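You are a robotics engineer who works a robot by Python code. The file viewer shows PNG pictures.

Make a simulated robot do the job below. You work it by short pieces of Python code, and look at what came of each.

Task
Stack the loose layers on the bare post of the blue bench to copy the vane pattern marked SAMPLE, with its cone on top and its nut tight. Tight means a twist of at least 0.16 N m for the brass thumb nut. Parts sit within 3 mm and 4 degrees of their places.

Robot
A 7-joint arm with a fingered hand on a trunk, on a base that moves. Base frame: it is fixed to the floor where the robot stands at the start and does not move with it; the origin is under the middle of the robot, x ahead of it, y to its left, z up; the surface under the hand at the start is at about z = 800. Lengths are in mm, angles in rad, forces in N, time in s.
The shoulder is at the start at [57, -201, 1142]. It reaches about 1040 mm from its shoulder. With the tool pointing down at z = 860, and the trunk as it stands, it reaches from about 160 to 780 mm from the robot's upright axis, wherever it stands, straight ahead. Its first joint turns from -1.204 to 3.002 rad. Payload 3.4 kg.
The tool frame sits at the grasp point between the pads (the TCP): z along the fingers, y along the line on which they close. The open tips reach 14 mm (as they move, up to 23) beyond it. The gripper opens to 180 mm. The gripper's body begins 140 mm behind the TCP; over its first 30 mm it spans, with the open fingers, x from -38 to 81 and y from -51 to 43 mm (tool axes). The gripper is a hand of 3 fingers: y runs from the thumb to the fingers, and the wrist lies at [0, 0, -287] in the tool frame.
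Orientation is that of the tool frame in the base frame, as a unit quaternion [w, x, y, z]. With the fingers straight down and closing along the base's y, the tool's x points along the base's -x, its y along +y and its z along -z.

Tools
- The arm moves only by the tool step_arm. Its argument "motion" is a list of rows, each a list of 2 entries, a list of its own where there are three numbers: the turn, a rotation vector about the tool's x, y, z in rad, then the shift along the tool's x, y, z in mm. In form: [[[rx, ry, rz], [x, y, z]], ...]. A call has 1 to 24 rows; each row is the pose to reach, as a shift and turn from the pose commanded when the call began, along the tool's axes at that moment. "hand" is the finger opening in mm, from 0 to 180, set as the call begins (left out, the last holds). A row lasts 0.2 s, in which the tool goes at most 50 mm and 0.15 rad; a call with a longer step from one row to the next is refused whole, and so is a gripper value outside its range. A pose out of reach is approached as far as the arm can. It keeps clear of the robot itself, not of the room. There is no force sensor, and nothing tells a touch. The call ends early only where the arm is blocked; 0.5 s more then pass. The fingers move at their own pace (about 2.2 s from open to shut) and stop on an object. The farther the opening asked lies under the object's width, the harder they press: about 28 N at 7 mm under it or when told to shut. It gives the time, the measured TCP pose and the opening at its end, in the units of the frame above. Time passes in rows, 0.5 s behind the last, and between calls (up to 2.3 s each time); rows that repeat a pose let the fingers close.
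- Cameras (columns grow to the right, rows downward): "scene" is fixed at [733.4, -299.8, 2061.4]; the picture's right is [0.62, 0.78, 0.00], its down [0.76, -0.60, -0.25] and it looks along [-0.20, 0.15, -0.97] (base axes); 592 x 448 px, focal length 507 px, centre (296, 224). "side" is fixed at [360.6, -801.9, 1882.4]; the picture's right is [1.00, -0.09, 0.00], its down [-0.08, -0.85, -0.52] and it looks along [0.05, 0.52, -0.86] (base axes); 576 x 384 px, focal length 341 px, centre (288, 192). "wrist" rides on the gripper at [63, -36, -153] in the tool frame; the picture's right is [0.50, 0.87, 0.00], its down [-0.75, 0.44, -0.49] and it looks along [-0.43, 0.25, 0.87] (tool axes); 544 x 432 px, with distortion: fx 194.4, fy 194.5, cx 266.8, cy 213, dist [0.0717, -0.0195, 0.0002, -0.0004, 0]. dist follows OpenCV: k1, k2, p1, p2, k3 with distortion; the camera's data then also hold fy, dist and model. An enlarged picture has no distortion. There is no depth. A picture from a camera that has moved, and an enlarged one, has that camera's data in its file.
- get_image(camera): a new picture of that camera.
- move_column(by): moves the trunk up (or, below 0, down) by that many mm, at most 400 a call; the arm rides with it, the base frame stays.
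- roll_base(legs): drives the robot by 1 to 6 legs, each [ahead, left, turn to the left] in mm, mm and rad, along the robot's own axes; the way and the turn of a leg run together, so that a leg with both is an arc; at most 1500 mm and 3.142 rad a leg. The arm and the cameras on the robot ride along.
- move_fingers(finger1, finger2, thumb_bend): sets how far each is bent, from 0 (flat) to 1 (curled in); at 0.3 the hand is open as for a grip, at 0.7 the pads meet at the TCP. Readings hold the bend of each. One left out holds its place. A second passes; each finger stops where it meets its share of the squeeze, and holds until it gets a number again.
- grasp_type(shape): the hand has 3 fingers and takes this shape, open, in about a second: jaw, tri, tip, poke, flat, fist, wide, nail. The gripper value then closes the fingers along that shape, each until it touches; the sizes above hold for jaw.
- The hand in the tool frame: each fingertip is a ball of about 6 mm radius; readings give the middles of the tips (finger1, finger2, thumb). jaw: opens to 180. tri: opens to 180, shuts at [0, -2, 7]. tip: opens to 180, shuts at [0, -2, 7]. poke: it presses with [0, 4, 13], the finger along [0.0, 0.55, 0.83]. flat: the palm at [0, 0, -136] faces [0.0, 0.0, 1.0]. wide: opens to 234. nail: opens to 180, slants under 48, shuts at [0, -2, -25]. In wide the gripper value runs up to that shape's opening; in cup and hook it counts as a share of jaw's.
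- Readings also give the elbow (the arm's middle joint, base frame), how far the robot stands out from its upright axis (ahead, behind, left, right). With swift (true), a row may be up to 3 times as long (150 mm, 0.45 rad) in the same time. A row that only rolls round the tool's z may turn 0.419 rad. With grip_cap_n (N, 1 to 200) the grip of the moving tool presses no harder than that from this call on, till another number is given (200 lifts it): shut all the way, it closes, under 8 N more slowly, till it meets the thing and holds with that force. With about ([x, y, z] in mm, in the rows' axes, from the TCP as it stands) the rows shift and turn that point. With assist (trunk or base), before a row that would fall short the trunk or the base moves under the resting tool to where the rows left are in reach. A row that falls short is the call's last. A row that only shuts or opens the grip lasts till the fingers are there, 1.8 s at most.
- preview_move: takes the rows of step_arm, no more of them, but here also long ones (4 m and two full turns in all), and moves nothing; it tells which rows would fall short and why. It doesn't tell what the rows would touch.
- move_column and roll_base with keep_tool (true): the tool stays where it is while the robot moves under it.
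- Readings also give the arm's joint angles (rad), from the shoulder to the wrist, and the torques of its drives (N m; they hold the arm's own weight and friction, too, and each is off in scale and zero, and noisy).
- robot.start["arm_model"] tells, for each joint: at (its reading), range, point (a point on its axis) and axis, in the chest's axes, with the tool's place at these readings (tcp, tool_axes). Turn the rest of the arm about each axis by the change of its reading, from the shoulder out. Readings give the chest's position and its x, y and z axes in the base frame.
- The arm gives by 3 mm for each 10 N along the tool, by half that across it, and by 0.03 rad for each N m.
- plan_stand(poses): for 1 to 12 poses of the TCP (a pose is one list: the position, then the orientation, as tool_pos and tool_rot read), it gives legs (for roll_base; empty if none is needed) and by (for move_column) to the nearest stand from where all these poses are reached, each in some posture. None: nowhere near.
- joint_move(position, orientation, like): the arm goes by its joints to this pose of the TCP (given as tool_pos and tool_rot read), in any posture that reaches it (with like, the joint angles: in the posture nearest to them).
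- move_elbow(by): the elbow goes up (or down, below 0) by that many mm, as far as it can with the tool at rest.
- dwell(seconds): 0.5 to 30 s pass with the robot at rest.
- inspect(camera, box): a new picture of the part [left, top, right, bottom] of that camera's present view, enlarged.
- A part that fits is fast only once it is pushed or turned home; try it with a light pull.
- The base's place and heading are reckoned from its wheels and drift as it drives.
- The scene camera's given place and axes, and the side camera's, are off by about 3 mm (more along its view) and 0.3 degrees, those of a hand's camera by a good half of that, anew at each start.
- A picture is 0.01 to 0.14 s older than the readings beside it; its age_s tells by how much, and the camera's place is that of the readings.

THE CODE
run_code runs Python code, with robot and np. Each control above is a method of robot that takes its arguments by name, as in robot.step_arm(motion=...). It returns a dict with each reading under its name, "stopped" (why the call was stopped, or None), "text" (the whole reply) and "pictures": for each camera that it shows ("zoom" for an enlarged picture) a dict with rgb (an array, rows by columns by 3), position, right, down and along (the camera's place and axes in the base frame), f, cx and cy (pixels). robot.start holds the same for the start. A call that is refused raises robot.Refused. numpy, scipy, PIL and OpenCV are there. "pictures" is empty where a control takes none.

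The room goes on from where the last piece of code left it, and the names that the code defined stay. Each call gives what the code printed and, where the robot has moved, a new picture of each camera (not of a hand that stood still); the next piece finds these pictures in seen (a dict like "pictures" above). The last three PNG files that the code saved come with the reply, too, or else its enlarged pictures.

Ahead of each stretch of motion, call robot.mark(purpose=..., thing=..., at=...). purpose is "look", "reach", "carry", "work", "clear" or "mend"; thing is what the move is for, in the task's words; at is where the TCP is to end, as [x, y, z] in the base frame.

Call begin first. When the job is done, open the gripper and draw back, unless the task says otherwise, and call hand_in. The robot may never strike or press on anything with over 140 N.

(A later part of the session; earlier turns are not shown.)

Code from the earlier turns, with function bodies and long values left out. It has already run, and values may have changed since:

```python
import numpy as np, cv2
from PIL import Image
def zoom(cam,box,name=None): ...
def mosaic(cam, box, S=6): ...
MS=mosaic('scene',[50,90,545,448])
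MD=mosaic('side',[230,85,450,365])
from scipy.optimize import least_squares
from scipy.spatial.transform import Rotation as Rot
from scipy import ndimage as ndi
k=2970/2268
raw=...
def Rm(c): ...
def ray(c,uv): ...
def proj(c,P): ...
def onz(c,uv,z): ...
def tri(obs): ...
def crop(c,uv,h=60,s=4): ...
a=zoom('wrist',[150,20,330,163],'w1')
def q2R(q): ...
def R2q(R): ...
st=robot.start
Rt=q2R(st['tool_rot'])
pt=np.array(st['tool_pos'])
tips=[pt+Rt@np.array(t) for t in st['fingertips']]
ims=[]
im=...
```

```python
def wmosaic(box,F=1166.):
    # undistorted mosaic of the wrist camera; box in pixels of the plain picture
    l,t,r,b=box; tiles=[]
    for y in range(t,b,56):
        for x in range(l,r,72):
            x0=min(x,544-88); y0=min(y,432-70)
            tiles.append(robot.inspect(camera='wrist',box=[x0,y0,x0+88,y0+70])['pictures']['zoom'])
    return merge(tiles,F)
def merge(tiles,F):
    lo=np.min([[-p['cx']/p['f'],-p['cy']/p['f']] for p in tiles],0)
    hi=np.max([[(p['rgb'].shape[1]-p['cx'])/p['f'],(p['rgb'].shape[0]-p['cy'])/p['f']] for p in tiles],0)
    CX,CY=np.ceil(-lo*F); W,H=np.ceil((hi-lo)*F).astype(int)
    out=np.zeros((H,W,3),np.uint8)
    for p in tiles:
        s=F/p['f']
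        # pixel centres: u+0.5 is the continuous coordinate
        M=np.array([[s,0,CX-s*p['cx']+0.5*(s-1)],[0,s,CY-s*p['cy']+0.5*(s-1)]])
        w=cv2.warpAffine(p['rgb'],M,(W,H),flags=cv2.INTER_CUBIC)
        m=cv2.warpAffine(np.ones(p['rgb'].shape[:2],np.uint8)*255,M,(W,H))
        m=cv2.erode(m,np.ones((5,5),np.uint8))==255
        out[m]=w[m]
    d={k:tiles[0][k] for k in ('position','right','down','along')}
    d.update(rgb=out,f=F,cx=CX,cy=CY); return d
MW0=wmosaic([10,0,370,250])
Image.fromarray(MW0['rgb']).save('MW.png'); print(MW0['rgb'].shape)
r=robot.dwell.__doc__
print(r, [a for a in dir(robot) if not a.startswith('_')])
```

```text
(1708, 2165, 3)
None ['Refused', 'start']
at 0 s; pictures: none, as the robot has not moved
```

View /workdir/runs/start0/MW.png

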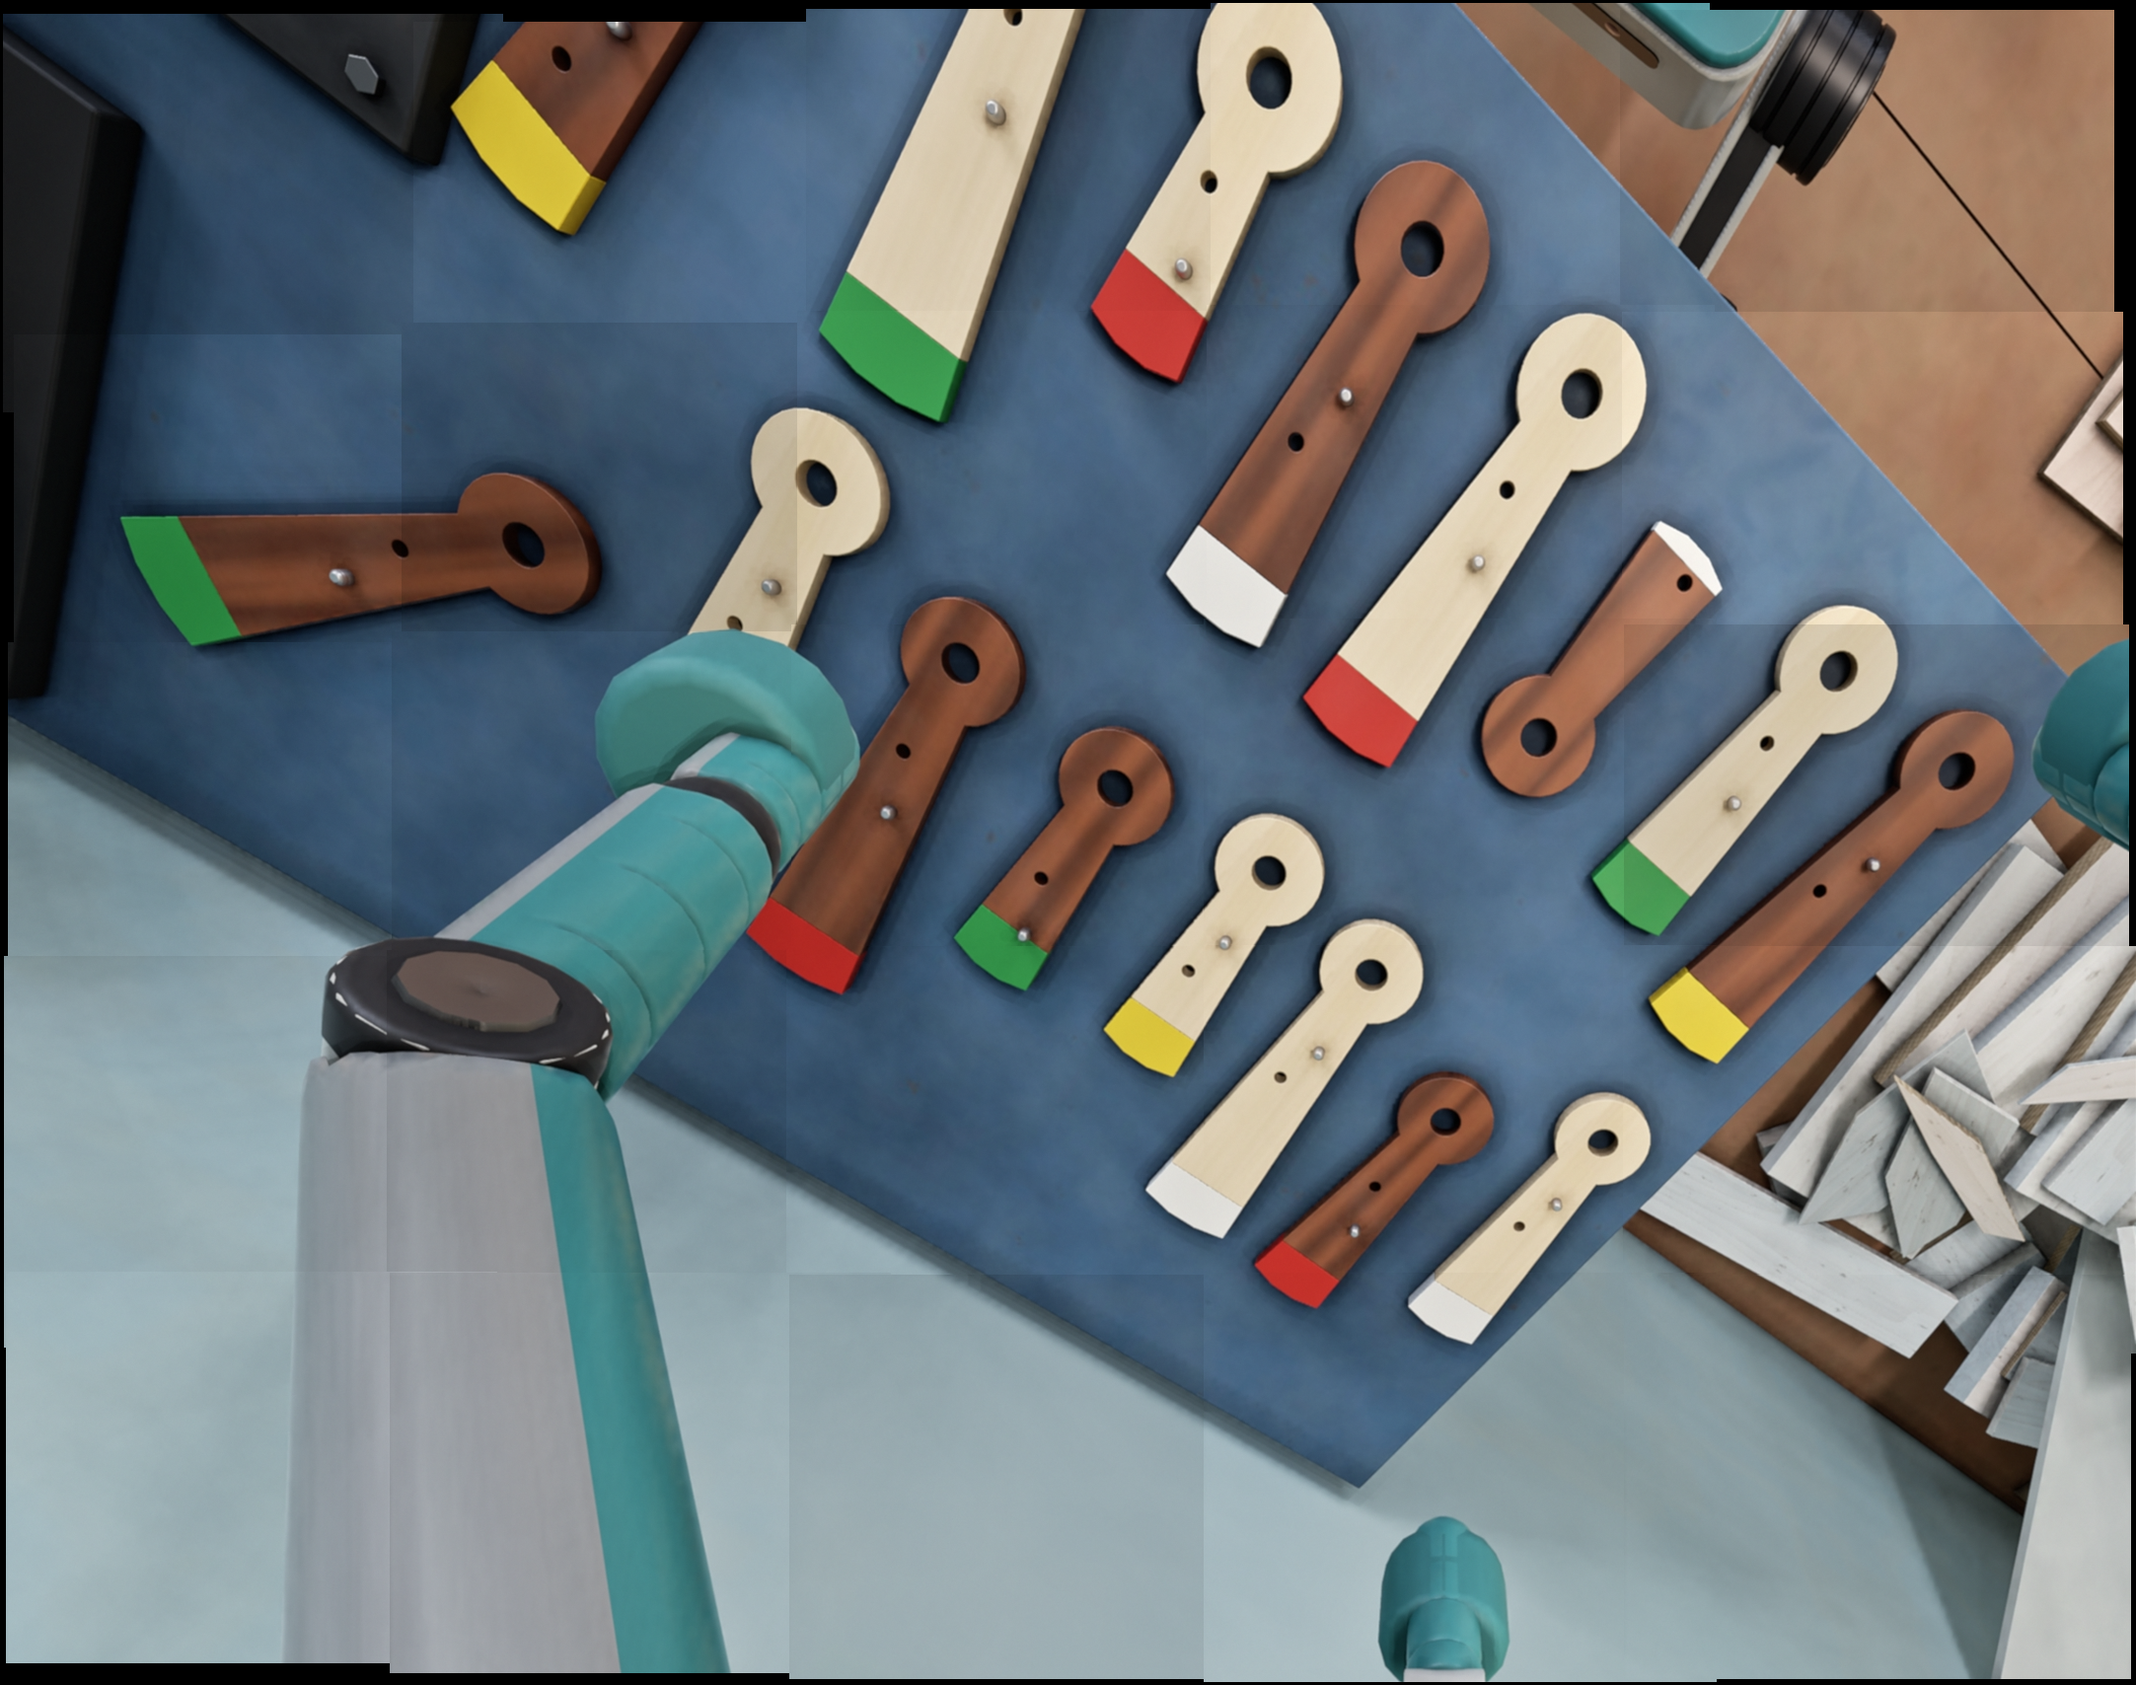

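```python
def samp(c,P):
    uv=proj(c,P)-0.5
    g=c.get('_f')
    if g is None: g=c['_f']=cv2.GaussianBlur(c['rgb'].astype(np.float32),(0,0),0.7)
    sh=uv.shape[:-1]
    m=uv.reshape(-1,sh[-1],2).astype(np.float32)
    return cv2.remap(g,m[...,0],m[...,1],cv2.INTER_LINEAR,borderMode=cv2.BORDER_CONSTANT).reshape(sh+(3,))
def fit_hole(c,C,r,w=2.5,fixr=False,R=np.eye(3),its=3,n=72,frac=0.3):
    C=np.array(C,float); th=np.arange(n)*2*np.pi/n
    E=np.stack([np.cos(th),np.sin(th),0*th],1)
    for it in range(its):
        rs=np.arange(max(r-w,0.3),r+w,0.05)
        I=samp(c,C+(E@R.T)[:,None,:]*rs[None,:,None])
        I=I[...,0]*0.7+I[...,1]*0.3
        G=ndi.gaussian_filter1d(I,2,axis=1,order=1)
        pts=[]
        for i in range(n):
            g=G[i]; mx=g.max()
            pk=[j for j in range(1,len(g)-1) if g[j]>=g[j-1] and g[j]>g[j+1] and g[j]>frac*mx and g[j]>0.4]
            if pk: pts.append(E[i,:2]*rs[pk[-1]])
        pts=np.array(pts)
        if len(pts)<12: return None
        f=lambda x: np.linalg.norm(pts-x[:2],axis=1)-(r if fixr else x[2])
        s=least_squares(f,[0,0,r],loss='cauchy',f_scale=0.15)
        C=C+R@np.array([s.x[0],s.x[1],0])
        if not fixr: r=s.x[2]
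        w=max(1.2,w*0.6)
    res=f(s.x)
    return dict(C=C,r=r,uv=proj(c,C),inl=float((abs(res)<0.3).sum()/n),rms=float(np.median(abs(res))))
rawW={'A':[(1983,781),(1844,903)],'B':[(1863,680),(1791,753)],'C':[(1559,747),(1707,591)],'D':[(1603,399),(1527,496)],'E':[(1441,252),(1313,447)],'F':[(1286,79),(1225,184)],
'G':[None,None],'H':[None,(569,59)],'I':[(1624,1157),(1539,1243)],'J':[(1465,1136),(1393,1202)],'K':[(1390,987),(1297,1092)],'L':[(1286,884),(1204,984)],'M':[(1130,798),(1055,890)],'N':[(973,671),(915,761)],'O':[(827,489),None],'P':[(530,552),(405,555)]}
OBS=[] # (camname, pointname, uv)
CAM={'scene':MS,'side':MD,'w0':MW0}
for n in raw:
    for j,(nm,r0,w0) in enumerate((('hub',8.3,3),('hole',3.2,2))):
        s=n+nm
        for cn,uv in (('scene',raw[n][j] and np.array(raw[n][j])*k),('side',raw[n][j+3]),('w0',rawW[n][j])):
            if uv is None: continue
            o=fit_hole(CAM[cn],onz(CAM[cn],uv,807),r0,w0)
            s+=f" | {cn} {o['C'][:2]} r={o['r']:.2f} in={o['inl']:.2f}"
            OBS.append((cn,n+nm,o['uv'],o['inl']))
        print(s)
```

```text
Ahub | scene [420.68 330.42] r=8.51 in=1.00 | w0 [416.25 324.55] r=8.39 in=1.00
Ahole | scene [496.42 310.28] r=3.35 in=1.00 | w0 [492.19 304.75] r=3.17 in=1.00
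Bhub | scene [414.89 254.96] r=8.42 in=1.00 | w0 [410.75 249.  ] r=8.31 in=1.00
Bhole | scene [455.04 245.71] r=3.25 in=1.00 | side [453.27 243.07] r=3.27 in=0.92 | w0 [451.06 239.91] r=3.19 in=1.00
Chub | scene [505.53 152.61] r=8.47 in=0.99 | side [504.13 150.71] r=8.45 in=0.88 | w0 [502.02 146.92] r=8.33 in=1.00
Chole | side [419.51 171.6 ] r=3.34 in=0.78 | w0 [417.03 168.16] r=3.23 in=1.00
Dhub | scene [386.53  98.4 ] r=8.43 in=1.00 | side [386.    95.82] r=8.39 in=0.94 | w0 [383.05  91.99] r=8.31 in=1.00
Dhole | scene [429.86  89.38] r=3.29 in=1.00 | side [429.28  87.11] r=3.30 in=0.83 | w0 [426.54  83.12] r=3.14 in=1.00
Ehub | scene [378.84  19.87] r=8.52 in=1.00 | side [378.81  17.46] r=8.51 in=0.82 | w0 [375.59  13.15] r=8.42 in=1.00
Ehole | scene [458.87   5.09] r=3.42 in=1.00 | side [458.68   3.3 ] r=3.42 in=0.82 | w0 [455.97  -1.36] r=3.26 in=1.00
Fhub | scene [364.1  -52.55] r=8.41 in=1.00 | side [364.74 -54.78] r=8.42 in=0.90 | w0 [361.22 -59.6 ] r=8.37 in=1.00
Fhole | scene [401.61 -59.74] r=3.27 in=1.00 | side [402.23 -61.68] r=3.24 in=0.96 | w0 [398.84 -66.62] r=3.21 in=1.00
Ghub | scene [ 347.58 -131.62] r=8.41 in=1.00 | side [ 348.82 -133.66] r=8.41 in=0.94
Ghole | scene [ 394.13 -139.42] r=3.28 in=1.00 | side [ 395.29 -141.13] r=3.29 in=1.00
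Hhub | scene [ 412.03 -238.61] r=8.46 in=1.00 | side [ 413.76 -239.81] r=8.49 in=0.93
Hhole | scene [ 487.09 -277.19] r=3.37 in=1.00 | side [ 488.9  -277.68] r=3.40 in=0.94 | w0 [ 485.62 -284.62] r=3.31 in=1.00
Ihub | scene [664.43 294.53] r=8.39 in=1.00 | side [661.55 293.23] r=8.43 in=0.79 | w0 [660.57 289.78] r=8.28 in=0.92
Ihole | scene [732.76 282.65] r=3.29 in=1.00 | side [729.87 282.04] r=3.41 in=0.72 | w0 [729.09 278.03] r=3.16 in=0.85
Jhub | scene [696.4  212.98] r=8.48 in=0.99 | side [694.01 212.28] r=8.47 in=0.79 | w0 [693.03 208.18] r=8.28 in=0.88
Jhole | scene [750.86 198.59] r=3.38 in=1.00 | side [748.4  198.23] r=3.48 in=0.82 | w0 [747.7  193.95] r=3.24 in=0.76
Khub | scene [643.62 138.95] r=8.42 in=1.00 | side [642.03 138.09] r=8.42 in=0.82 | w0 [640.54 133.75] r=8.28 in=0.88
Khole | scene [717.42 123.45] r=3.30 in=1.00 | side [715.48 123.13] r=3.19 in=0.82 | w0 [714.67 118.47] r=3.18 in=0.93
Lhub | scene [623.11  71.51] r=8.42 in=1.00 | side [621.88  70.66] r=8.40 in=0.89 | w0 [620.43  65.92] r=8.24 in=0.96
Lhole | scene [687.87  57.07] r=3.29 in=1.00 | side [686.62  56.76] r=3.28 in=0.92 | w0 [685.35  51.89] r=3.21 in=0.97
Mhub | scene [623.48  -8.35] r=8.49 in=1.00 | side [622.88  -8.92] r=8.47 in=0.88 | w0 [621.15 -14.16] r=8.30 in=1.00
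Mhole | scene [680.76 -23.86] r=3.36 in=1.00 | side [680.05 -23.94] r=3.34 in=0.82 | w0 [678.59 -29.52] r=3.17 in=0.96
Nhub | scene [607.86 -88.52] r=8.51 in=1.00 | side [607.89 -88.87] r=8.47 in=0.97 | w0 [605.86 -94.63] r=8.36 in=1.00
Nhole | scene [656.87 -99.63] r=3.36 in=0.96 | side [656.84 -99.54] r=3.43 in=0.89 | w0 [ 655.09 -105.69] r=3.22 in=1.00
Ohub | scene [ 571.73 -162.55] r=8.40 in=1.00 | side [ 572.39 -162.86] r=8.44 in=0.99 | w0 [ 570.04 -169.14] r=8.35 in=1.00
Ohole | scene [ 642.07 -179.64] r=3.28 in=1.00 | side [ 642.62 -179.44] r=3.35 in=0.88
Phub | scene [ 656.16 -265.16] r=8.47 in=0.99 | side [ 657.26 -264.54] r=8.48 in=0.96 | w0 [ 655.28 -271.81] r=8.39 in=1.00
Phole | scene [ 683.84 -310.7 ] r=3.33 in=1.00 | side [ 685.12 -309.71] r=3.38 in=0.96 | w0 [ 683.31 -317.49] r=3.27 in=1.00
at 0 s; pictures: none, as the robot has not moved
```

```python
def corr(c,x,wrist=False):
    # x: 3 shift (camera axes), 3 turn (camera axes)
    R=Rm(c); u,_,vt=np.linalg.svd(R); R=u@vt
    d=dict(c); d['position']=c['position']+R.T@x[:3]
    R2=Rot.from_rotvec(x[3:6]).as_matrix()@R
    d['right'],d['down'],d['along']=R2
    return d
def bundle(OBS,CAM,show=True,extra=None):
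    names=sorted({o[1] for o in OBS}); idx={n:i for i,n in enumerate(names)}
    ws=[c for c in CAM if c[0]=='w']
    P0=[]
    for n in names:
        o=[o for o in OBS if o[1]==n][0]; P0.append(onz(CAM[o[0]],o[2],807)[:2])
    x0=np.concatenate([np.zeros(18),[807.],np.zeros(6*len(ws)),np.ravel(P0)])
    def cams(x):
        C={'scene':corr(CAM['scene'],x[0:6]),'side':corr(CAM['side'],x[6:12])}
        for i,w in enumerate(ws): C[w]=corr(CAM[w],x[12:18]+x[19+6*i:25+6*i])
        return C
    nb=19+6*len(ws)
    grp={c:([idx[o[1]] for o in OBS if o[0]==c],np.array([o[2] for o in OBS if o[0]==c])) for c in CAM}
    def res(x,parts=False):
        C=cams(x); P=np.c_[x[nb:].reshape(-1,2),np.full(len(names),x[18])]
        out={}
        for c,(ii,uv) in grp.items():
            if len(ii): out[c]=((proj(C[c],P[ii])-uv)/(0.25 if c[0]!='w' else 0.4)).ravel()
        if parts: return out
        pr=[x[0:6]/np.array([2,2,4,.004,.004,.004]),x[6:12]/np.array([2,2,4,.004,.004,.004]),x[12:18]/np.array([1.2,1.2,2,.002,.002,.002])]
        for i in range(len(ws)): pr.append(x[19+6*i:25+6*i]/np.array([.4,.4,.4,.0015,.0015,.0015]))
        return np.concatenate(list(out.values())+pr)
    s=least_squares(res,x0,loss='soft_l1',x_scale='jac')
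    x=s.x; cov=np.linalg.pinv(s.jac.T@s.jac)
    if show:
        for nme,a in (('scene',0),('side',6),('mount',12)): print(nme,x[a:a+3],np.degrees(x[a+3:a+6]),'sd',np.sqrt(np.diag(cov))[a:a+3])
        for i,w in enumerate(ws): print(w,x[19+6*i:22+6*i],np.degrees(x[22+6*i:25+6*i]))
        print('ztop',x[18],np.sqrt(cov[18,18]),{c:round(float(np.sqrt(np.mean(v**2))),2) for c,v in res(x,True).items()})
    P={n:np.r_[x[nb+2*i:nb+2*i+2],x[18]] for n,i in idx.items()}
    return x,cams(x),P
X,CC,PT=bundle(OBS,CAM)
order='FLBIDOGKNAPEJHMC'
rawpinW={'A':(1899,877),'B':(1758,813),'D':(1497,569),'E':(1364,400),'F':(1198,269),'G':(1007,109),'I':(1578,1219),'J':(1373,1247),'K':(1336,1067),'L':(1241,955),'M':(1037,947),'N':(899,823),'O':(779,593),'P':(342,583)}
for n in order:
    h=PT[n+'hub'];o=PT[n+'hole']; d=o-h
    s=f"{n} hub {h[:2]} hole r={np.linalg.norm(d):.2f} ang={np.degrees(np.arctan2(d[1],d[0])):.2f}"
    ob=[]
    if raw[n][2]: ob.append((CC['scene'],np.array(raw[n][2])*k))
    if raw[n][5]: ob.append((CC['side'],raw[n][5]))
    if n in rawpinW: ob.append((CC['w0'],rawpinW[n]))
    if ob:
        P,e=tri(ob); d2=P-h
        s+=f" pin r={np.linalg.norm(d2[:2]):.2f} dang={np.degrees(np.arctan2(d2[1],d2[0])-np.arctan2(d[1],d[0])):.2f} h={d2[2]:.1f}"
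    print(s)
for n,a,b in [('posttop',(620*k-110+212/3,760*k-110+176/3),(240+(1050-660)/3,770+48/3)),('pin0',(620*k-110+283/3,760*k-110+350/3),(240+(862-660)/3,770+631/3)),('b1',np.array((652,584))*k,(176,867)),('b2',np.array((841,931))*k,(564,883)),('b3',np.array((466,1143))*k,(568,1277)),('b4',np.array((288,781))*k,(138,1257)),('nut',np.array((299,1025))*k,(367,1377)),('cone',np.array((137,989))*k,(240,1505)),('sampletop',np.array((722,1438))*k,(1041,995)),('corner',np.array((15,866))*k,(30,1588)),('corner2',np.array((2248,851))*k,(1010,73))]:
    P,e=tri([(CC['scene'],a),(CC['side'],b)]); print(n,P,e[0])
```

```text
scene [-1.82  0.79  3.25] [-0.05  0.07  0.34] sd [1.65 1.45 2.84]
side [-1.3  -0.51 -1.67] [-0.01  0.01 -0.07] sd [1.72 1.64 3.04]
mount [0.07 0.7  0.76] [ 0.04 -0.09  0.02] sd [1.13 1.28 1.82]
w0 [0.01 0.07 0.03] [ 0.02 -0.04  0.01]
ztop 811.6786971812564 2.6869248212010546 {'scene': 0.13, 'side': 0.19, 'w0': 0.2}
F hub [363.24 -56.71] hole r=37.96 ang=-10.51 pin r=65.86 dang=6.78 h=5.5
L hub [619.88  68.08] hole r=65.94 ang=-12.21 pin r=40.46 dang=6.40 h=5.2
B hub [411.81 249.29] hole r=40.98 ang=-12.65 pin r=68.96 dang=6.64 h=4.2
I hub [659.6  290.08] hole r=68.96 ang=-9.54 pin r=43.16 dang=6.12 h=4.3
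D hub [384.59  93.49] hole r=44.01 ang=-11.43 pin r=71.95 dang=6.42 h=6.0
O hub [ 570.24 -164.82] hole r=71.93 ang=-13.33 pin r=46.56 dang=6.80 h=5.3
G hub [ 347.29 -135.4 ] hole r=46.92 ang=-9.19 pin r=74.71 dang=6.94 h=5.5
K hub [639.88 135.27] hole r=74.92 ang=-11.55 pin r=49.42 dang=6.49 h=4.8
N hub [605.69 -91.04] hole r=49.95 ang=-12.46 pin r=77.45 dang=6.91 h=5.6
A hub [417.11 324.34] hole r=77.90 ang=-14.56 pin r=53.16 dang=5.47 h=7.6
P hub [ 654.75 -266.29] hole r=52.96 ang=-58.38 pin r=80.68 dang=6.84 h=5.6
E hub [377.38  15.36] hole r=80.91 ang=-10.14 pin r=55.96 dang=6.74 h=5.6
J hub [691.87 209.18] hole r=56.00 ang=-14.49 pin r=83.26 dang=6.59 h=5.0
H hub [ 411.98 -241.34] hole r=83.89 ang=-26.84 pin r=58.58 dang=6.65 h=6.1
M hub [620.73 -11.29] hole r=58.96 ang=-14.83 pin r=86.41 dang=6.80 h=4.8
C hub [502.5  148.08] hole r=86.94 ang=166.02
posttop [ 411.06 -360.7  1020.11] 0.07934458300520492
pin0 [ 376.72 -377.78  826.22] 0.32463115799446673
b1 [ 307.98 -301.28  823.82] 0.04269719429385135
b2 [ 525.78 -331.89  823.62] 0.2355755348819742
b3 [ 494.95 -549.57  824.59] 0.19716511231632616
b4 [ 277.52 -518.76  824.15] 0.1817249718662972
nut [ 388.43 -586.82  815.81] 0.09908240178725748
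cone [ 321.75 -641.88  823.2 ] 0.47812483699054953
sampletop [ 699.93 -493.01 1018.31] 0.16418551643933102
corner [ 216.81 -665.74  799.49] 0.059437664030218655
corner2 [957.26 296.33 802.78] 0.024109207798740803
at 0 s; pictures: none, as the robot has not moved
```

```python
def rz(a): c,s=np.cos(a),np.sin(a); return np.array([[c,-s,0],[s,c,0],[0,0,1.]])
def ortho(c,O,R,xr,yr,s=4):
    xs=np.arange(xr[0],xr[1],1/s)+.5/s; ys=np.arange(yr[1],yr[0],-1/s)-.5/s
    G=np.stack(np.meshgrid(xs,ys),-1); P=O+G[...,0:1]*R[:,0]+G[...,1:2]*R[:,1]
    return samp(c,P).clip(0,255).astype(np.uint8)
ims=[]
V={}
for n in order:
    h=PT[n+'hub'];d=PT[n+'hole']-h;a=np.arctan2(d[1],d[0])
    V[n]=dict(hub=h,ah=a,rh=round(np.linalg.norm(d)))
    im=ortho(CC['scene'] if n!='C' else CC['w0'],h,rz(a),(-30,195),(-28,36),3).copy()
    cv2.line(im,(0,108),(700,108),(255,0,255),1)
    for x in range(0,200,20): cv2.line(im,((x+30)*3,0),((x+30)*3,12),(255,255,255),1)
    cv2.putText(im,n,(5,30),0,1,(255,255,255),2)
    ims.append(im)
Image.fromarray(np.hstack([np.vstack(ims[:8]),np.vstack(ims[8:])])).save('c.png')
```

```text
at 0 s; pictures: c.png
```

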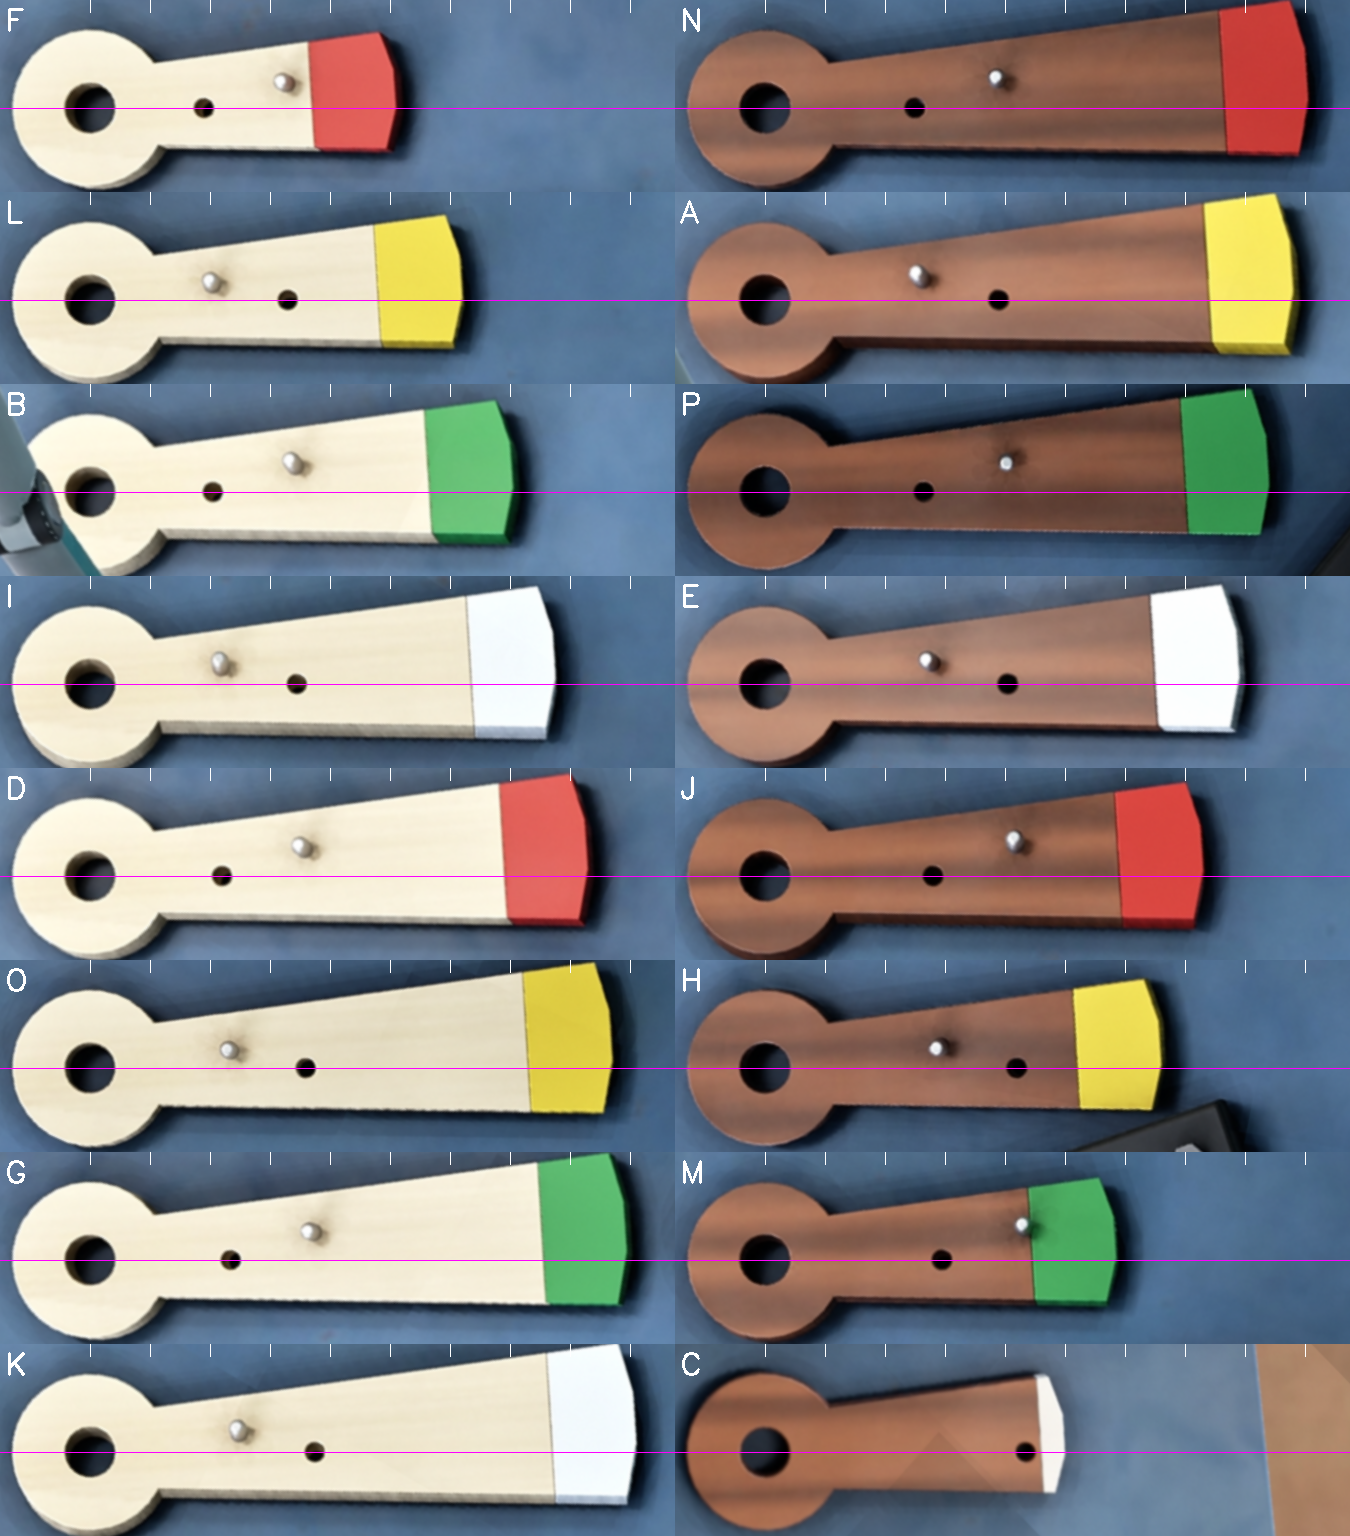

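```python
def Rdown(yaw):
    c,s=np.cos(yaw),np.sin(yaw); return np.array([[c,s,0],[s,-c,0],[0,0,-1.]])
D=np.radians
POST=np.array([411.06,-360.7,1020.1])
A0=D(-153.55); STEP=D(6.8)
GX,GY,GA=62.,-3.7,D(-0.8)
def grasp_pose(hub,ah,z):
    p=np.array(hub,float)+rz(ah)@np.array([GX,GY,0]); p[2]=z
    return p,Rdown(ah+GA)
def pose7(p,R): return [float(v) for v in p]+R2q(R)
picks={n:grasp_pose(V[n]['hub'],V[n]['ah'],822) for n in order}
places={n:grasp_pose(POST,A0+i*STEP,840+10*i) for i,n in enumerate(order)}
tops={n:grasp_pose(POST,A0+i*STEP,1060) for i,n in enumerate(order)}
for n in order:
    r=robot.plan_stand(poses=[pose7(*picks[n])]); print(n,picks[n][0],{k_:v for k_,v in r.items() if k_ not in('pictures',)}.get('text'))
allp=[picks[n] for n in 'IJAGFCPK']+[places['F'],tops['F'],tops['C'],(np.array([322,-642,825.]),Rdown(D(-90)))]
r=robot.plan_stand(poses=[pose7(*p) for p in allp]); print(r['text'])
```

```text
F [423.52 -71.66 822.  ] legs: []
by: 0.0
L [679.7   51.36 822.  ] legs: [[75.0, 0.0, 0.0]]
by: 0.0
B [471.5  232.11 822.  ] legs: []
by: 0.0
I [720.13 276.15 822.  ] legs: [[150.0, 75.0, 0.0]]
by: -200.0
D [444.63  77.57 822.  ] legs: []
by: 0.0
O [ 629.71 -182.72  822.  ] legs: []
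by: 0.0
G [ 407.9  -148.94  822.  ] legs: []
by: 0.0
K [699.88 119.24 822.  ] legs: [[150.0, 0.0, 0.0]]
by: 0.0
N [ 665.43 -108.03  822.  ] legs: []
by: -100.0
A [476.19 305.18 822.  ] legs: [[0.0, 75.0, 0.0]]
by: 0.0
P [ 684.1  -321.02  822.  ] legs: []
by: -100.0
E [437.76   0.8  822.  ] legs: []
by: 0.0
J [750.97 190.09 822.  ] legs: [[150.0, 75.0, 0.0]]
by: -100.0
H [ 465.63 -272.64  822.  ] legs: []
by: 0.0
M [679.72 -30.74 822.  ] legs: [[75.0, 0.0, 0.0]]
by: 0.0
C [443.23 166.65 822.  ] legs: []
by: 0.0
legs: [[75.0, 150.0, 0.0]]
by: -200.0
at 0 s; pictures: scene, wrist, side
```

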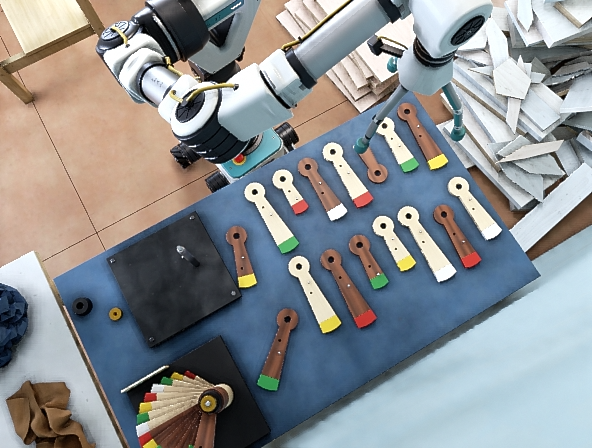

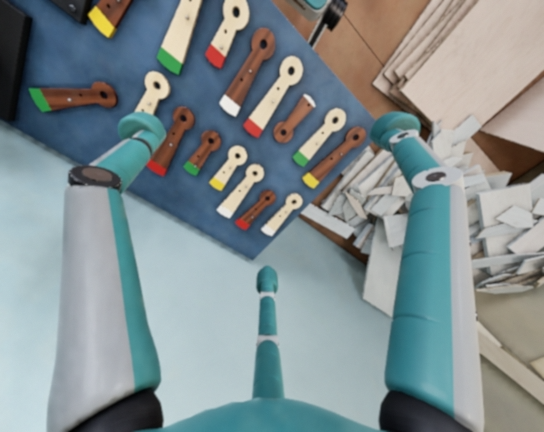

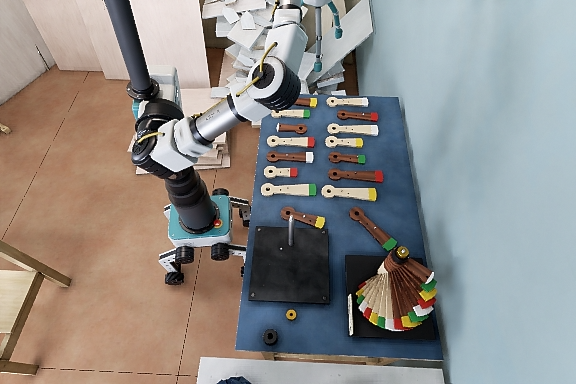

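```python
a=zoom('side',[140,170,290,300]); b=zoom('scene',[160,60,340,210]); c=zoom('wrist',[270,0,400,100])
AM=robot.start['arm_model']
JP=np.array(AM['point']);JA=np.array(AM['axis']);JA/=np.linalg.norm(JA,axis=1)[:,None];J0=np.array(AM['at']);JR=np.array(AM['range'])
def fk(q,cp,cR):
    R=np.eye(3);t=np.zeros(3);pts=[]
    for i in range(7):
        pts.append(R@JP[i]+t)
        Ri=Rot.from_rotvec(JA[i]*(q[i]-J0[i])).as_matrix()
        t=R@(JP[i]-Ri@JP[i])+t; R=R@Ri
    p=R@np.array(AM['tcp'])+t; Rt=R@np.array(AM['tool_axes']).T
    return cp+cR@p,cR@Rt,cp+np.array(pts)@cR.T
cp0=np.array(st['chest position']);cR0=np.array(st['chest axes']).T
print(fk(st['joint angles'],cp0,cR0))
def ik(p,R,q0,cp,cR,wq=0.02,qref=None):
    qref=q0 if qref is None else qref
    def f(q):
        a,b,_=fk(q,cp,cR)
        return np.r_[(a-p)/100,Rot.from_matrix(b@R.T).as_rotvec()*3,wq*(q-qref)]
    s=least_squares(f,np.clip(q0,JR[:,0]+1e-3,JR[:,1]-1e-3),bounds=(JR[:,0],JR[:,1]))
    return s.x,np.linalg.norm(s.fun[:3])*100,np.linalg.norm(s.fun[3:6])/3
def unwrap_yaw(R): return np.degrees(np.arctan2(R[1,0],R[0,0]))%360
cp=cp0+[75,110,0]
for sign in (1,-1):
    print('sign',sign)
    q=np.array(st['joint angles'])
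    for t in np.linspace(0,1,12):
        q,e,er=ik(np.array([600,218,1224])*(1-t)+picks['F'][0]*t,Rdown(D(180+t*(169 if sign>0 else -191))),q,cp,cR0)
    print(q,e,er,fk(q,cp,cR0)[2][3])
```

```text
(array([ 521.01,  108.96, 1225.21]), array([[-1., -0.,  0.],
       [-0.,  1.,  0.],
       [-0.,  0., -1.]]), array([[  57.82, -126.6 , 1141.21],
       [  57.84, -201.5 , 1141.19],
       [ 156.73, -207.42, 1200.41],
       [ 383.69, -190.76, 1348.04],
       [ 425.11,  -98.8 , 1409.59],
       [ 520.36,  108.8 , 1512.47],
       [ 520.51,  108.76, 1457.39]]))
sign 1
[ 1.75  1.01 -1.75  2.51  1.58 -1.51 -3.  ] 33.588704762885726 0.1082363682356472 [ 364.51 -400.27 1148.75]
sign -1
[ 2.52  0.82 -2.57  2.51  1.82 -0.95  3.  ] 30.081310208985368 0.1475525788011138 [ 339.21 -361.58 1324.36]
at 0 s; pictures: 117_zoom.png, 118_zoom.png, 119_zoom.png
```

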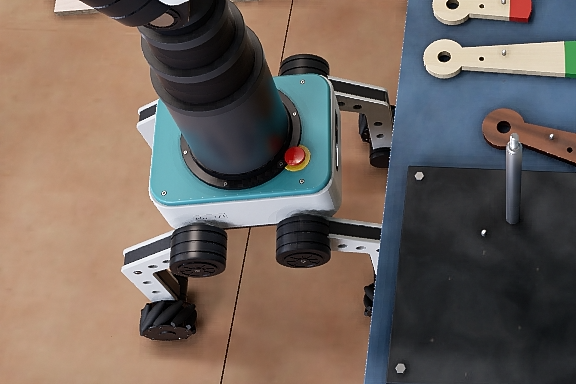

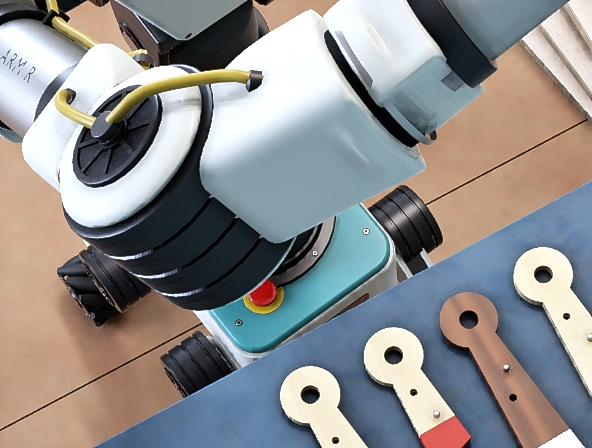

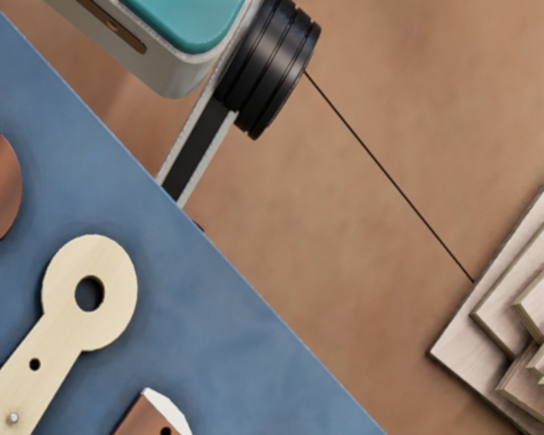

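```python
for q4 in (0.04,0.3,0.5,0.7,1.0,2.0,2.2,2.4,2.513):
    q=J0.copy();q[3]=q4; _,_,pts=fk(q,cp0,cR0); print(q4,round(np.linalg.norm(pts[5]-pts[1])),end='; ')
print()
for nm,p,uv,z in (('rear right wheel',a,(168,320),50),('front left wheel',a,(380,158),50),('front right wheel',a,(372,298),50),('plank corner',c,(428,353),20),('plank2',c,(544,185),20),('plank3',c,(520,432),20),('body corner',a,(330,82),400)):
    print(nm,onz(p,uv,z))
for uv in ((1425,103),(1325,0),(1560,20)): print('plank',onz(CC['scene'],np.array(uv)*k,20))
for uv in ((1665,5),(2248,851),(15,866)): print('table',onz(CC['scene'],np.array(uv)*k,801))
for uv in ((185,1603),(265,1608),(265,1650),(895,1640),(1010,1643)): print('leg',onz(CC['side'],uv,700),onz(CC['side'],uv,400),onz(CC['side'],uv,0))
def grasp_pose(hub,ah,z,GX=62.):
    a_=ah+D(7.7)
    p=np.array(hub,float)+rz(a_)@np.array([GX,2.9,0]); p[2]=z
    return p,Rdown(a_+np.pi)
picks={n:grasp_pose(V[n]['hub'],V[n]['ah'],821) for n in order}
places={n:grasp_pose(POST,A0+i*STEP,840+10*i) for i,n in enumerate(order)}
for sh in ((132,-91),(110,-100),(100,-60),(120,-70),(90,-40)):
    ds={n:round(np.linalg.norm(picks[n][0]+[0,0,287]-np.r_[sh,1142])) for n in order}
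    print(sh,ds,[round(np.linalg.norm(places[n][0]+[0,0,287]-np.r_[sh,1142])) for n in 'FC'])
```

```text
0.04 745; 0.3 753; 0.5 751; 0.7 741; 1.0 712; 2.0 508; 2.2 450; 2.4 387; 2.513 350; 
rear right wheel [-202.73 -184.94   50.  ]
front left wheel [196.56 109.61  50.  ]
front right wheel [ 172.83 -178.62   50.  ]
plank corner [ 99.19 552.53  20.  ]
plank2 [-104.06  549.84   20.  ]
plank3 [103.4  732.47  20.  ]
body corner [147.52  87.07 400.  ]
plank [ 95.61 558.6   20.  ]
plank [-48.33 552.08  20.  ]
plank [108.35 718.15  20.  ]
table [378.54 383.59 801.  ]
table [957.56 297.19 801.  ]
table [ 217.48 -665.33  801.  ]
leg [ 284.86 -668.18  700.  ] [ 266.01 -634.22  400.  ] [ 240.88 -588.94    0.  ]
leg [ 326.63 -674.57  700.  ] [ 318.36 -642.23  400.  ] [ 307.34 -599.11    0.  ]
leg [ 325.16 -694.42  700.  ] [ 316.52 -667.11  400.  ] [ 305.   -630.69    0.  ]
leg [ 652.97 -720.96  700.  ] [ 727.38 -700.38  400.  ] [ 826.6  -672.93    0.  ]
leg [ 712.36 -728.05  700.  ] [ 801.82 -709.26  400.  ] [ 921.1  -684.21    0.  ]
(132, -91) {'F': 297, 'L': 573, 'B': 482, 'I': 703, 'D': 366, 'O': 507, 'G': 283, 'K': 614, 'N': 537, 'A': 539, 'P': 607, 'E': 327, 'J': 689, 'H': 380, 'M': 557, 'C': 394} [383, 470]
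(110, -100) {'F': 320, 'L': 597, 'B': 504, 'I': 727, 'D': 389, 'O': 528, 'G': 303, 'K': 637, 'N': 559, 'A': 560, 'P': 625, 'E': 351, 'J': 713, 'H': 396, 'M': 580, 'C': 417} [390, 480]
(100, -60) {'F': 327, 'L': 596, 'B': 485, 'I': 715, 'D': 380, 'O': 544, 'G': 320, 'K': 633, 'N': 570, 'A': 538, 'P': 648, 'E': 349, 'J': 706, 'H': 423, 'M': 585, 'C': 403} [427, 513]
(120, -70) {'F': 307, 'L': 579, 'B': 476, 'I': 702, 'D': 366, 'O': 523, 'G': 298, 'K': 618, 'N': 549, 'A': 531, 'P': 626, 'E': 332, 'J': 692, 'H': 401, 'M': 566, 'C': 391} [407, 492]
(90, -40) {'F': 337, 'L': 602, 'B': 480, 'I': 714, 'D': 382, 'O': 558, 'G': 335, 'K': 637, 'N': 581, 'A': 531, 'P': 666, 'E': 355, 'J': 708, 'H': 441, 'M': 594, 'C': 401} [449, 533]
at 0 s; pictures: none, as the robot has not moved
```

```python
LOG=[]
def brief(r):
    LOG.append({k_:v for k_,v in r.items() if k_ not in ('pictures','text')})
    R=q2R(r['tool_rot'])
    print('t',r['t'],'stop',r['stopped'],'pos',r['tool_pos'],'yaw %.2f'%np.degrees(np.arctan2(R[1,0],R[0,0])),'z-axis',np.round(R[:2,2],4).tolist(),'w',r['width'],'tips',r['fingertips'])
    print('   q',r['joint angles'],'tq',r['joint torques'],'elbow',r['elbow'],'chest',r['chest position'],'base',r['robot x, y, heading'])
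robot.mark(purpose='reach',thing='first layer (short light vane with red tip)',at=[float(v) for v in picks['F'][0]])
r=robot.roll_base(legs=[[0,200,0]]); brief(r); print(r['text'])
```

```text
t 2.2 stop None pos [524.0, 305.4, 1223.1] yaw -179.89 z-axis [-0.002, 0.002] w 180.0 tips [[83.4, 47.9, 6.9], [-82.7, 48.2, 7.6], [0.3, -97.0, 7.4]]
   q [2.234, 0.051, -1.251, 1.288, 2.04, -2.009, -0.136] tq [22.02, 4.67, 7.71, -2.28, -0.92, -0.11, -0.02] elbow [382.0, 6.0, 1347.8] chest [42.6, 194.9, 1143.9] base [-0.7, 195.2, 0.006]
t: 2.2
tool_pos: [524.0, 305.4, 1223.1]
tool_rot: [-0.001, -0.001, 1.0, 0.001]
width: 180.0
shape: jaw
bend: [0.3, 0.3, 0.3]
fingertips: [[83.4, 47.9, 6.9], [-82.7, 48.2, 7.6], [0.3, -97.0, 7.4]]
joint angles: [2.234, 0.051, -1.251, 1.288, 2.04, -2.009, -0.136]
joint torques: [22.02, 4.67, 7.71, -2.28, -0.92, -0.11, -0.02]
elbow: [382.0, 6.0, 1347.8]
trunk travel left (down, up): [-250.0, 292.0]
robot x, y, heading: [-0.7, 195.2, 0.006]
stands out: [617.0, 261.0, 262.0, 272.0]
chest position: [42.6, 194.9, 1143.9]
chest axes: [[0.9919, 0.0008, -0.1273], [-0.0006, 1.0, 0.0013], [0.1273, -0.0013, 0.9919]]
at 2 s; pictures: scene, wrist, side
```

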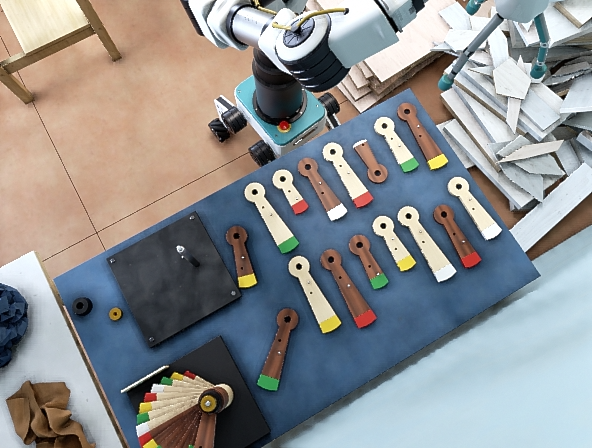

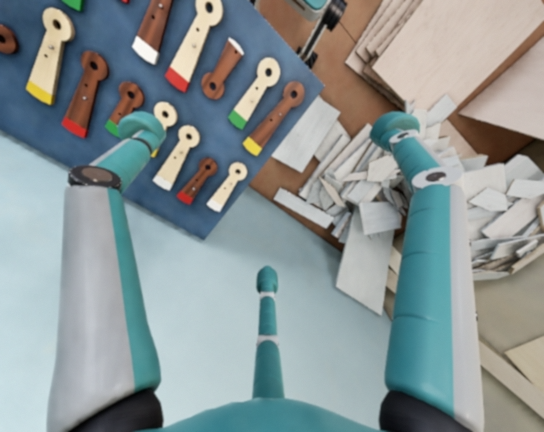

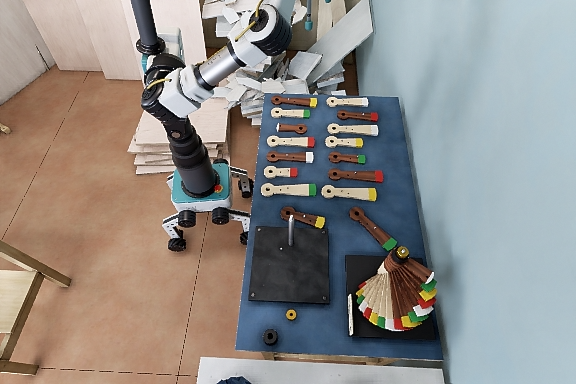

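```python
WD=robot.start['pictures']['wrist']
def wpix(c,P):
    q=(np.asarray(P,float)-c['position'])@Rm(c).T
    x,y=q[0]/q[2],q[1]/q[2]; r2=x*x+y*y; k1,k2=WD['dist'][:2]
    s=1+k1*r2+k2*r2*r2
    return np.array([WD['cx']+WD['f']*x*s,WD['cy']+WD['fy']*y*s]),q[2],r2
def wtile(c,P,hw=44):
    uv,d,r2=wpix(c,P)
    if d<20 or r2>2.6 or not(6<uv[0]<538 and 6<uv[1]<426): return None
    hh=hw*432/544
    l=int(np.clip(uv[0]-hw,0,544-2*hw)); t=int(np.clip(uv[1]-hh,0,432-2*hh))
    return robot.inspect(camera='wrist',box=[l,t,l+int(2*hw),t+int(2*hh)])['pictures']['zoom']
def unify(tile,uv,F=1166.): return (np.array(uv)-[tile['cx'],tile['cy']])*F/tile['f']
def survey(name,names,w=(4,2.5),off=np.zeros(3),verbose=True):
    c=robot.get_image(camera='wrist')['pictures']['wrist']
    CAM[name]=dict(position=c['position'],right=c['right'],down=c['down'],along=c['along'],f=1166.,cx=0.,cy=0.)
    out=[]
    for n in names:
        sh=off.copy()
        for nm,r0,w0 in (('hub',8.35,w[0]),('hole',3.25,w[1])):
            P=PT[n+nm]+sh; t=wtile(c,P)
            if t is None: continue
            o=fit_hole(corr(t,X[12:18]),P,r0,w0,its=4)
            if o and o['inl']>0.75 and abs(o['r']-r0)<0.3:
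                OBS.append((name,n+nm,unify(t,o['uv']),o['inl'])); out.append((n+nm,o['C']-PT[n+nm],o['r'])); 
                if nm=='hub': sh=o['C']-PT[n+nm]
    if verbose:
        for n,d,r_ in out: print(n,d[:2],round(r_,2),end=' | ')
        print()
    return out
o=survey('w1',order,w=(6,2))
def mount_from(r):
    c=r['pictures']['wrist'];R=q2R(r['tool_rot']); return R.T@(c['position']-np.array(r['tool_pos'])),Rm(c)@R
print(mount_from(st),mount_from(r))
CMD=[np.array(r['tool_pos'],float),q2R(r['tool_rot'])]
def rows_to(poses):
    p0,R0=CMD
    return [[Rot.from_matrix(R0.T@R).as_rotvec().tolist(),(R0.T@(p-p0)).tolist()] for p,R in poses]
def yaw_of(R): return np.arctan2(R[1,0],R[0,0])
seq=[(picks['F'][0]+[0,0,40],picks['F'][1]),picks['F']]
print(robot.preview_move(motion=rows_to(seq))['text'])
```

```text
Lhub [-2.21 -2.38] 8.24 | Bhub [-1.11 -1.76] 8.22 | Bhole [-1.23 -1.81] 3.12 | Ihub [-1.53 -2.74] 8.18 | Ihole [-1.63 -3.1 ] 3.18 | Dhub [-1.76 -1.38] 8.3 | Dhole [-1.91 -1.47] 3.23 | Ohub [-3.15 -1.75] 8.3 | Ohole [-3.18 -2.09] 3.27 | Khub [-2.02 -2.43] 8.22 | Khole [-2.12 -2.8 ] 3.21 | Nhub [-2.85 -1.93] 8.28 | Nhole [-3.03 -2.31] 3.21 | Ahub [-0.92 -1.76] 8.33 | Ahole [-1.15 -2.04] 3.19 | Ehole [-2.23 -1.55] 3.27 | Jhub [-1.74 -2.75] 8.19 | Jhole [-1.96 -3.04] 3.18 | Mhub [-2.6  -2.16] 8.27 | Mhole [-2.66 -2.38] 3.18 | Chub [-1.69 -1.91] 8.26 | Chole [-1.53 -1.58] 3.24 | 
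Traceback (most recent call last):
  File "code16", line 34, in <module>
    print(mount_from(st),mount_from(r))
                         ~~~~~~~~~~^^^
  File "code16", line 33, in mount_from
    c=r['pictures']['wrist'];R=q2R(r['tool_rot']); return R.T@(c['position']-np.array(r['tool_pos'])),Rm(c)@R
      ~~~~~~~~~~~~~^^^^^^^^^
KeyError: 'wrist'
at 2 s; pictures: 143_zoom.png, 144_zoom.png, 145_zoom.png
```

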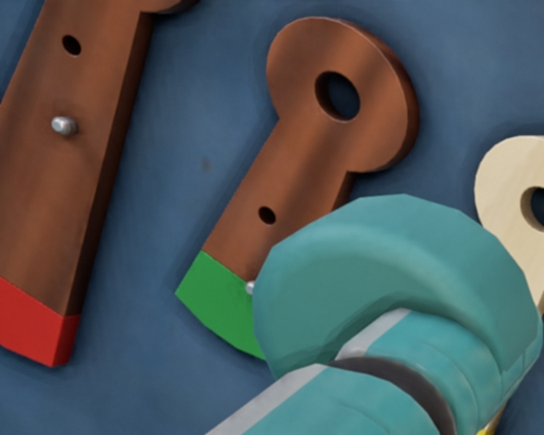

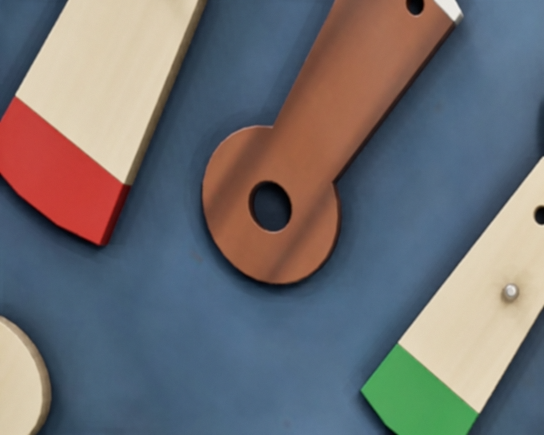

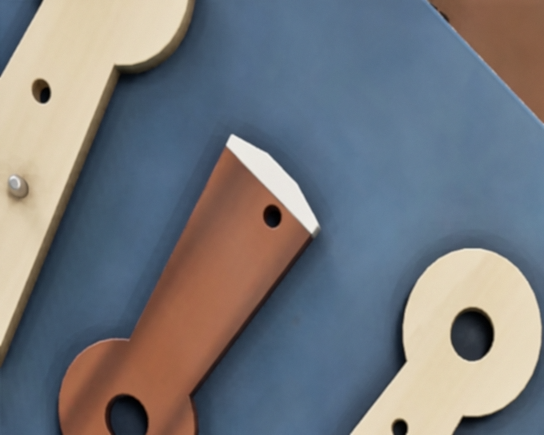

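```python
c=CAM['w1'];R=q2R(r['tool_rot']); print(mount_from(st), R.T@(c['position']-np.array(r['tool_pos'])),Rm(c)@R)
CMD=[np.array(r['tool_pos'],float),q2R(r['tool_rot'])]
def rows_to(poses):
    p0,R0=CMD
    return [[Rot.from_matrix(R0.T@R).as_rotvec().tolist(),(R0.T@(p-p0)).tolist()] for p,R in poses]
def yaw_of(R): return np.arctan2(R[1,0],R[0,0])
up=lambda P,d:(P[0]+[0,0,d],P[1])
seq=[up(picks['F'],40),picks['F'],up(picks['F'],60),up(places['F'],215),places['F'],up(places['F'],215),up(picks['L'],40),picks['L']]
pv=robot.preview_move(motion=rows_to(seq));print(pv['text'],pv.keys())
for n in 'IJPG':
    print(n,robot.preview_move(motion=rows_to([up(picks['F'],100),up(picks[n],80),picks[n]]))['text'])
Image.new('RGB',(8,8)).save('c.png')
```

```text
(array([  63.41,  -36.59, -153.65]), array([[ 0.5 ,  0.87,  0.  ],
       [-0.75,  0.44, -0.49],
       [-0.43,  0.25,  0.87]])) [  63.48  -35.17 -153.64] [[ 0.5   0.87  0.  ]
 [-0.75  0.44 -0.49]
 [-0.43  0.25  0.87]]
every row is in reach
fingertips at the last pose, as now bent (base frame): [[602.0, 120.0, 816.0], [768.0, 107.0, 816.0], [674.0, -30.0, 816.0]] dict_keys(['stopped', 'text', 'every row is in reach', 'fingertips at the last pose, as now bent (base frame)', 'pictures'])
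I every row is in reach
fingertips at the last pose, as now bent (base frame): [[640.0, 341.0, 815.0], [806.0, 336.0, 815.0], [718.0, 195.0, 816.0]]
J every row is in reach
fingertips at the last pose, as now bent (base frame): [[677.0, 262.0, 816.0], [842.0, 242.0, 816.0], [742.0, 109.0, 816.0]]
P every row is in reach
fingertips at the last pose, as now bent (base frame): [[680.0, -218.0, 816.0], [785.0, -347.0, 817.0], [621.0, -373.0, 817.0]]
G every row is in reach
fingertips at the last pose, as now bent (base frame): [[327.0, -84.0, 816.0], [493.0, -88.0, 816.0], [406.0, -230.0, 816.0]]
at 2 s; pictures: scene, wrist, side, c.png
```

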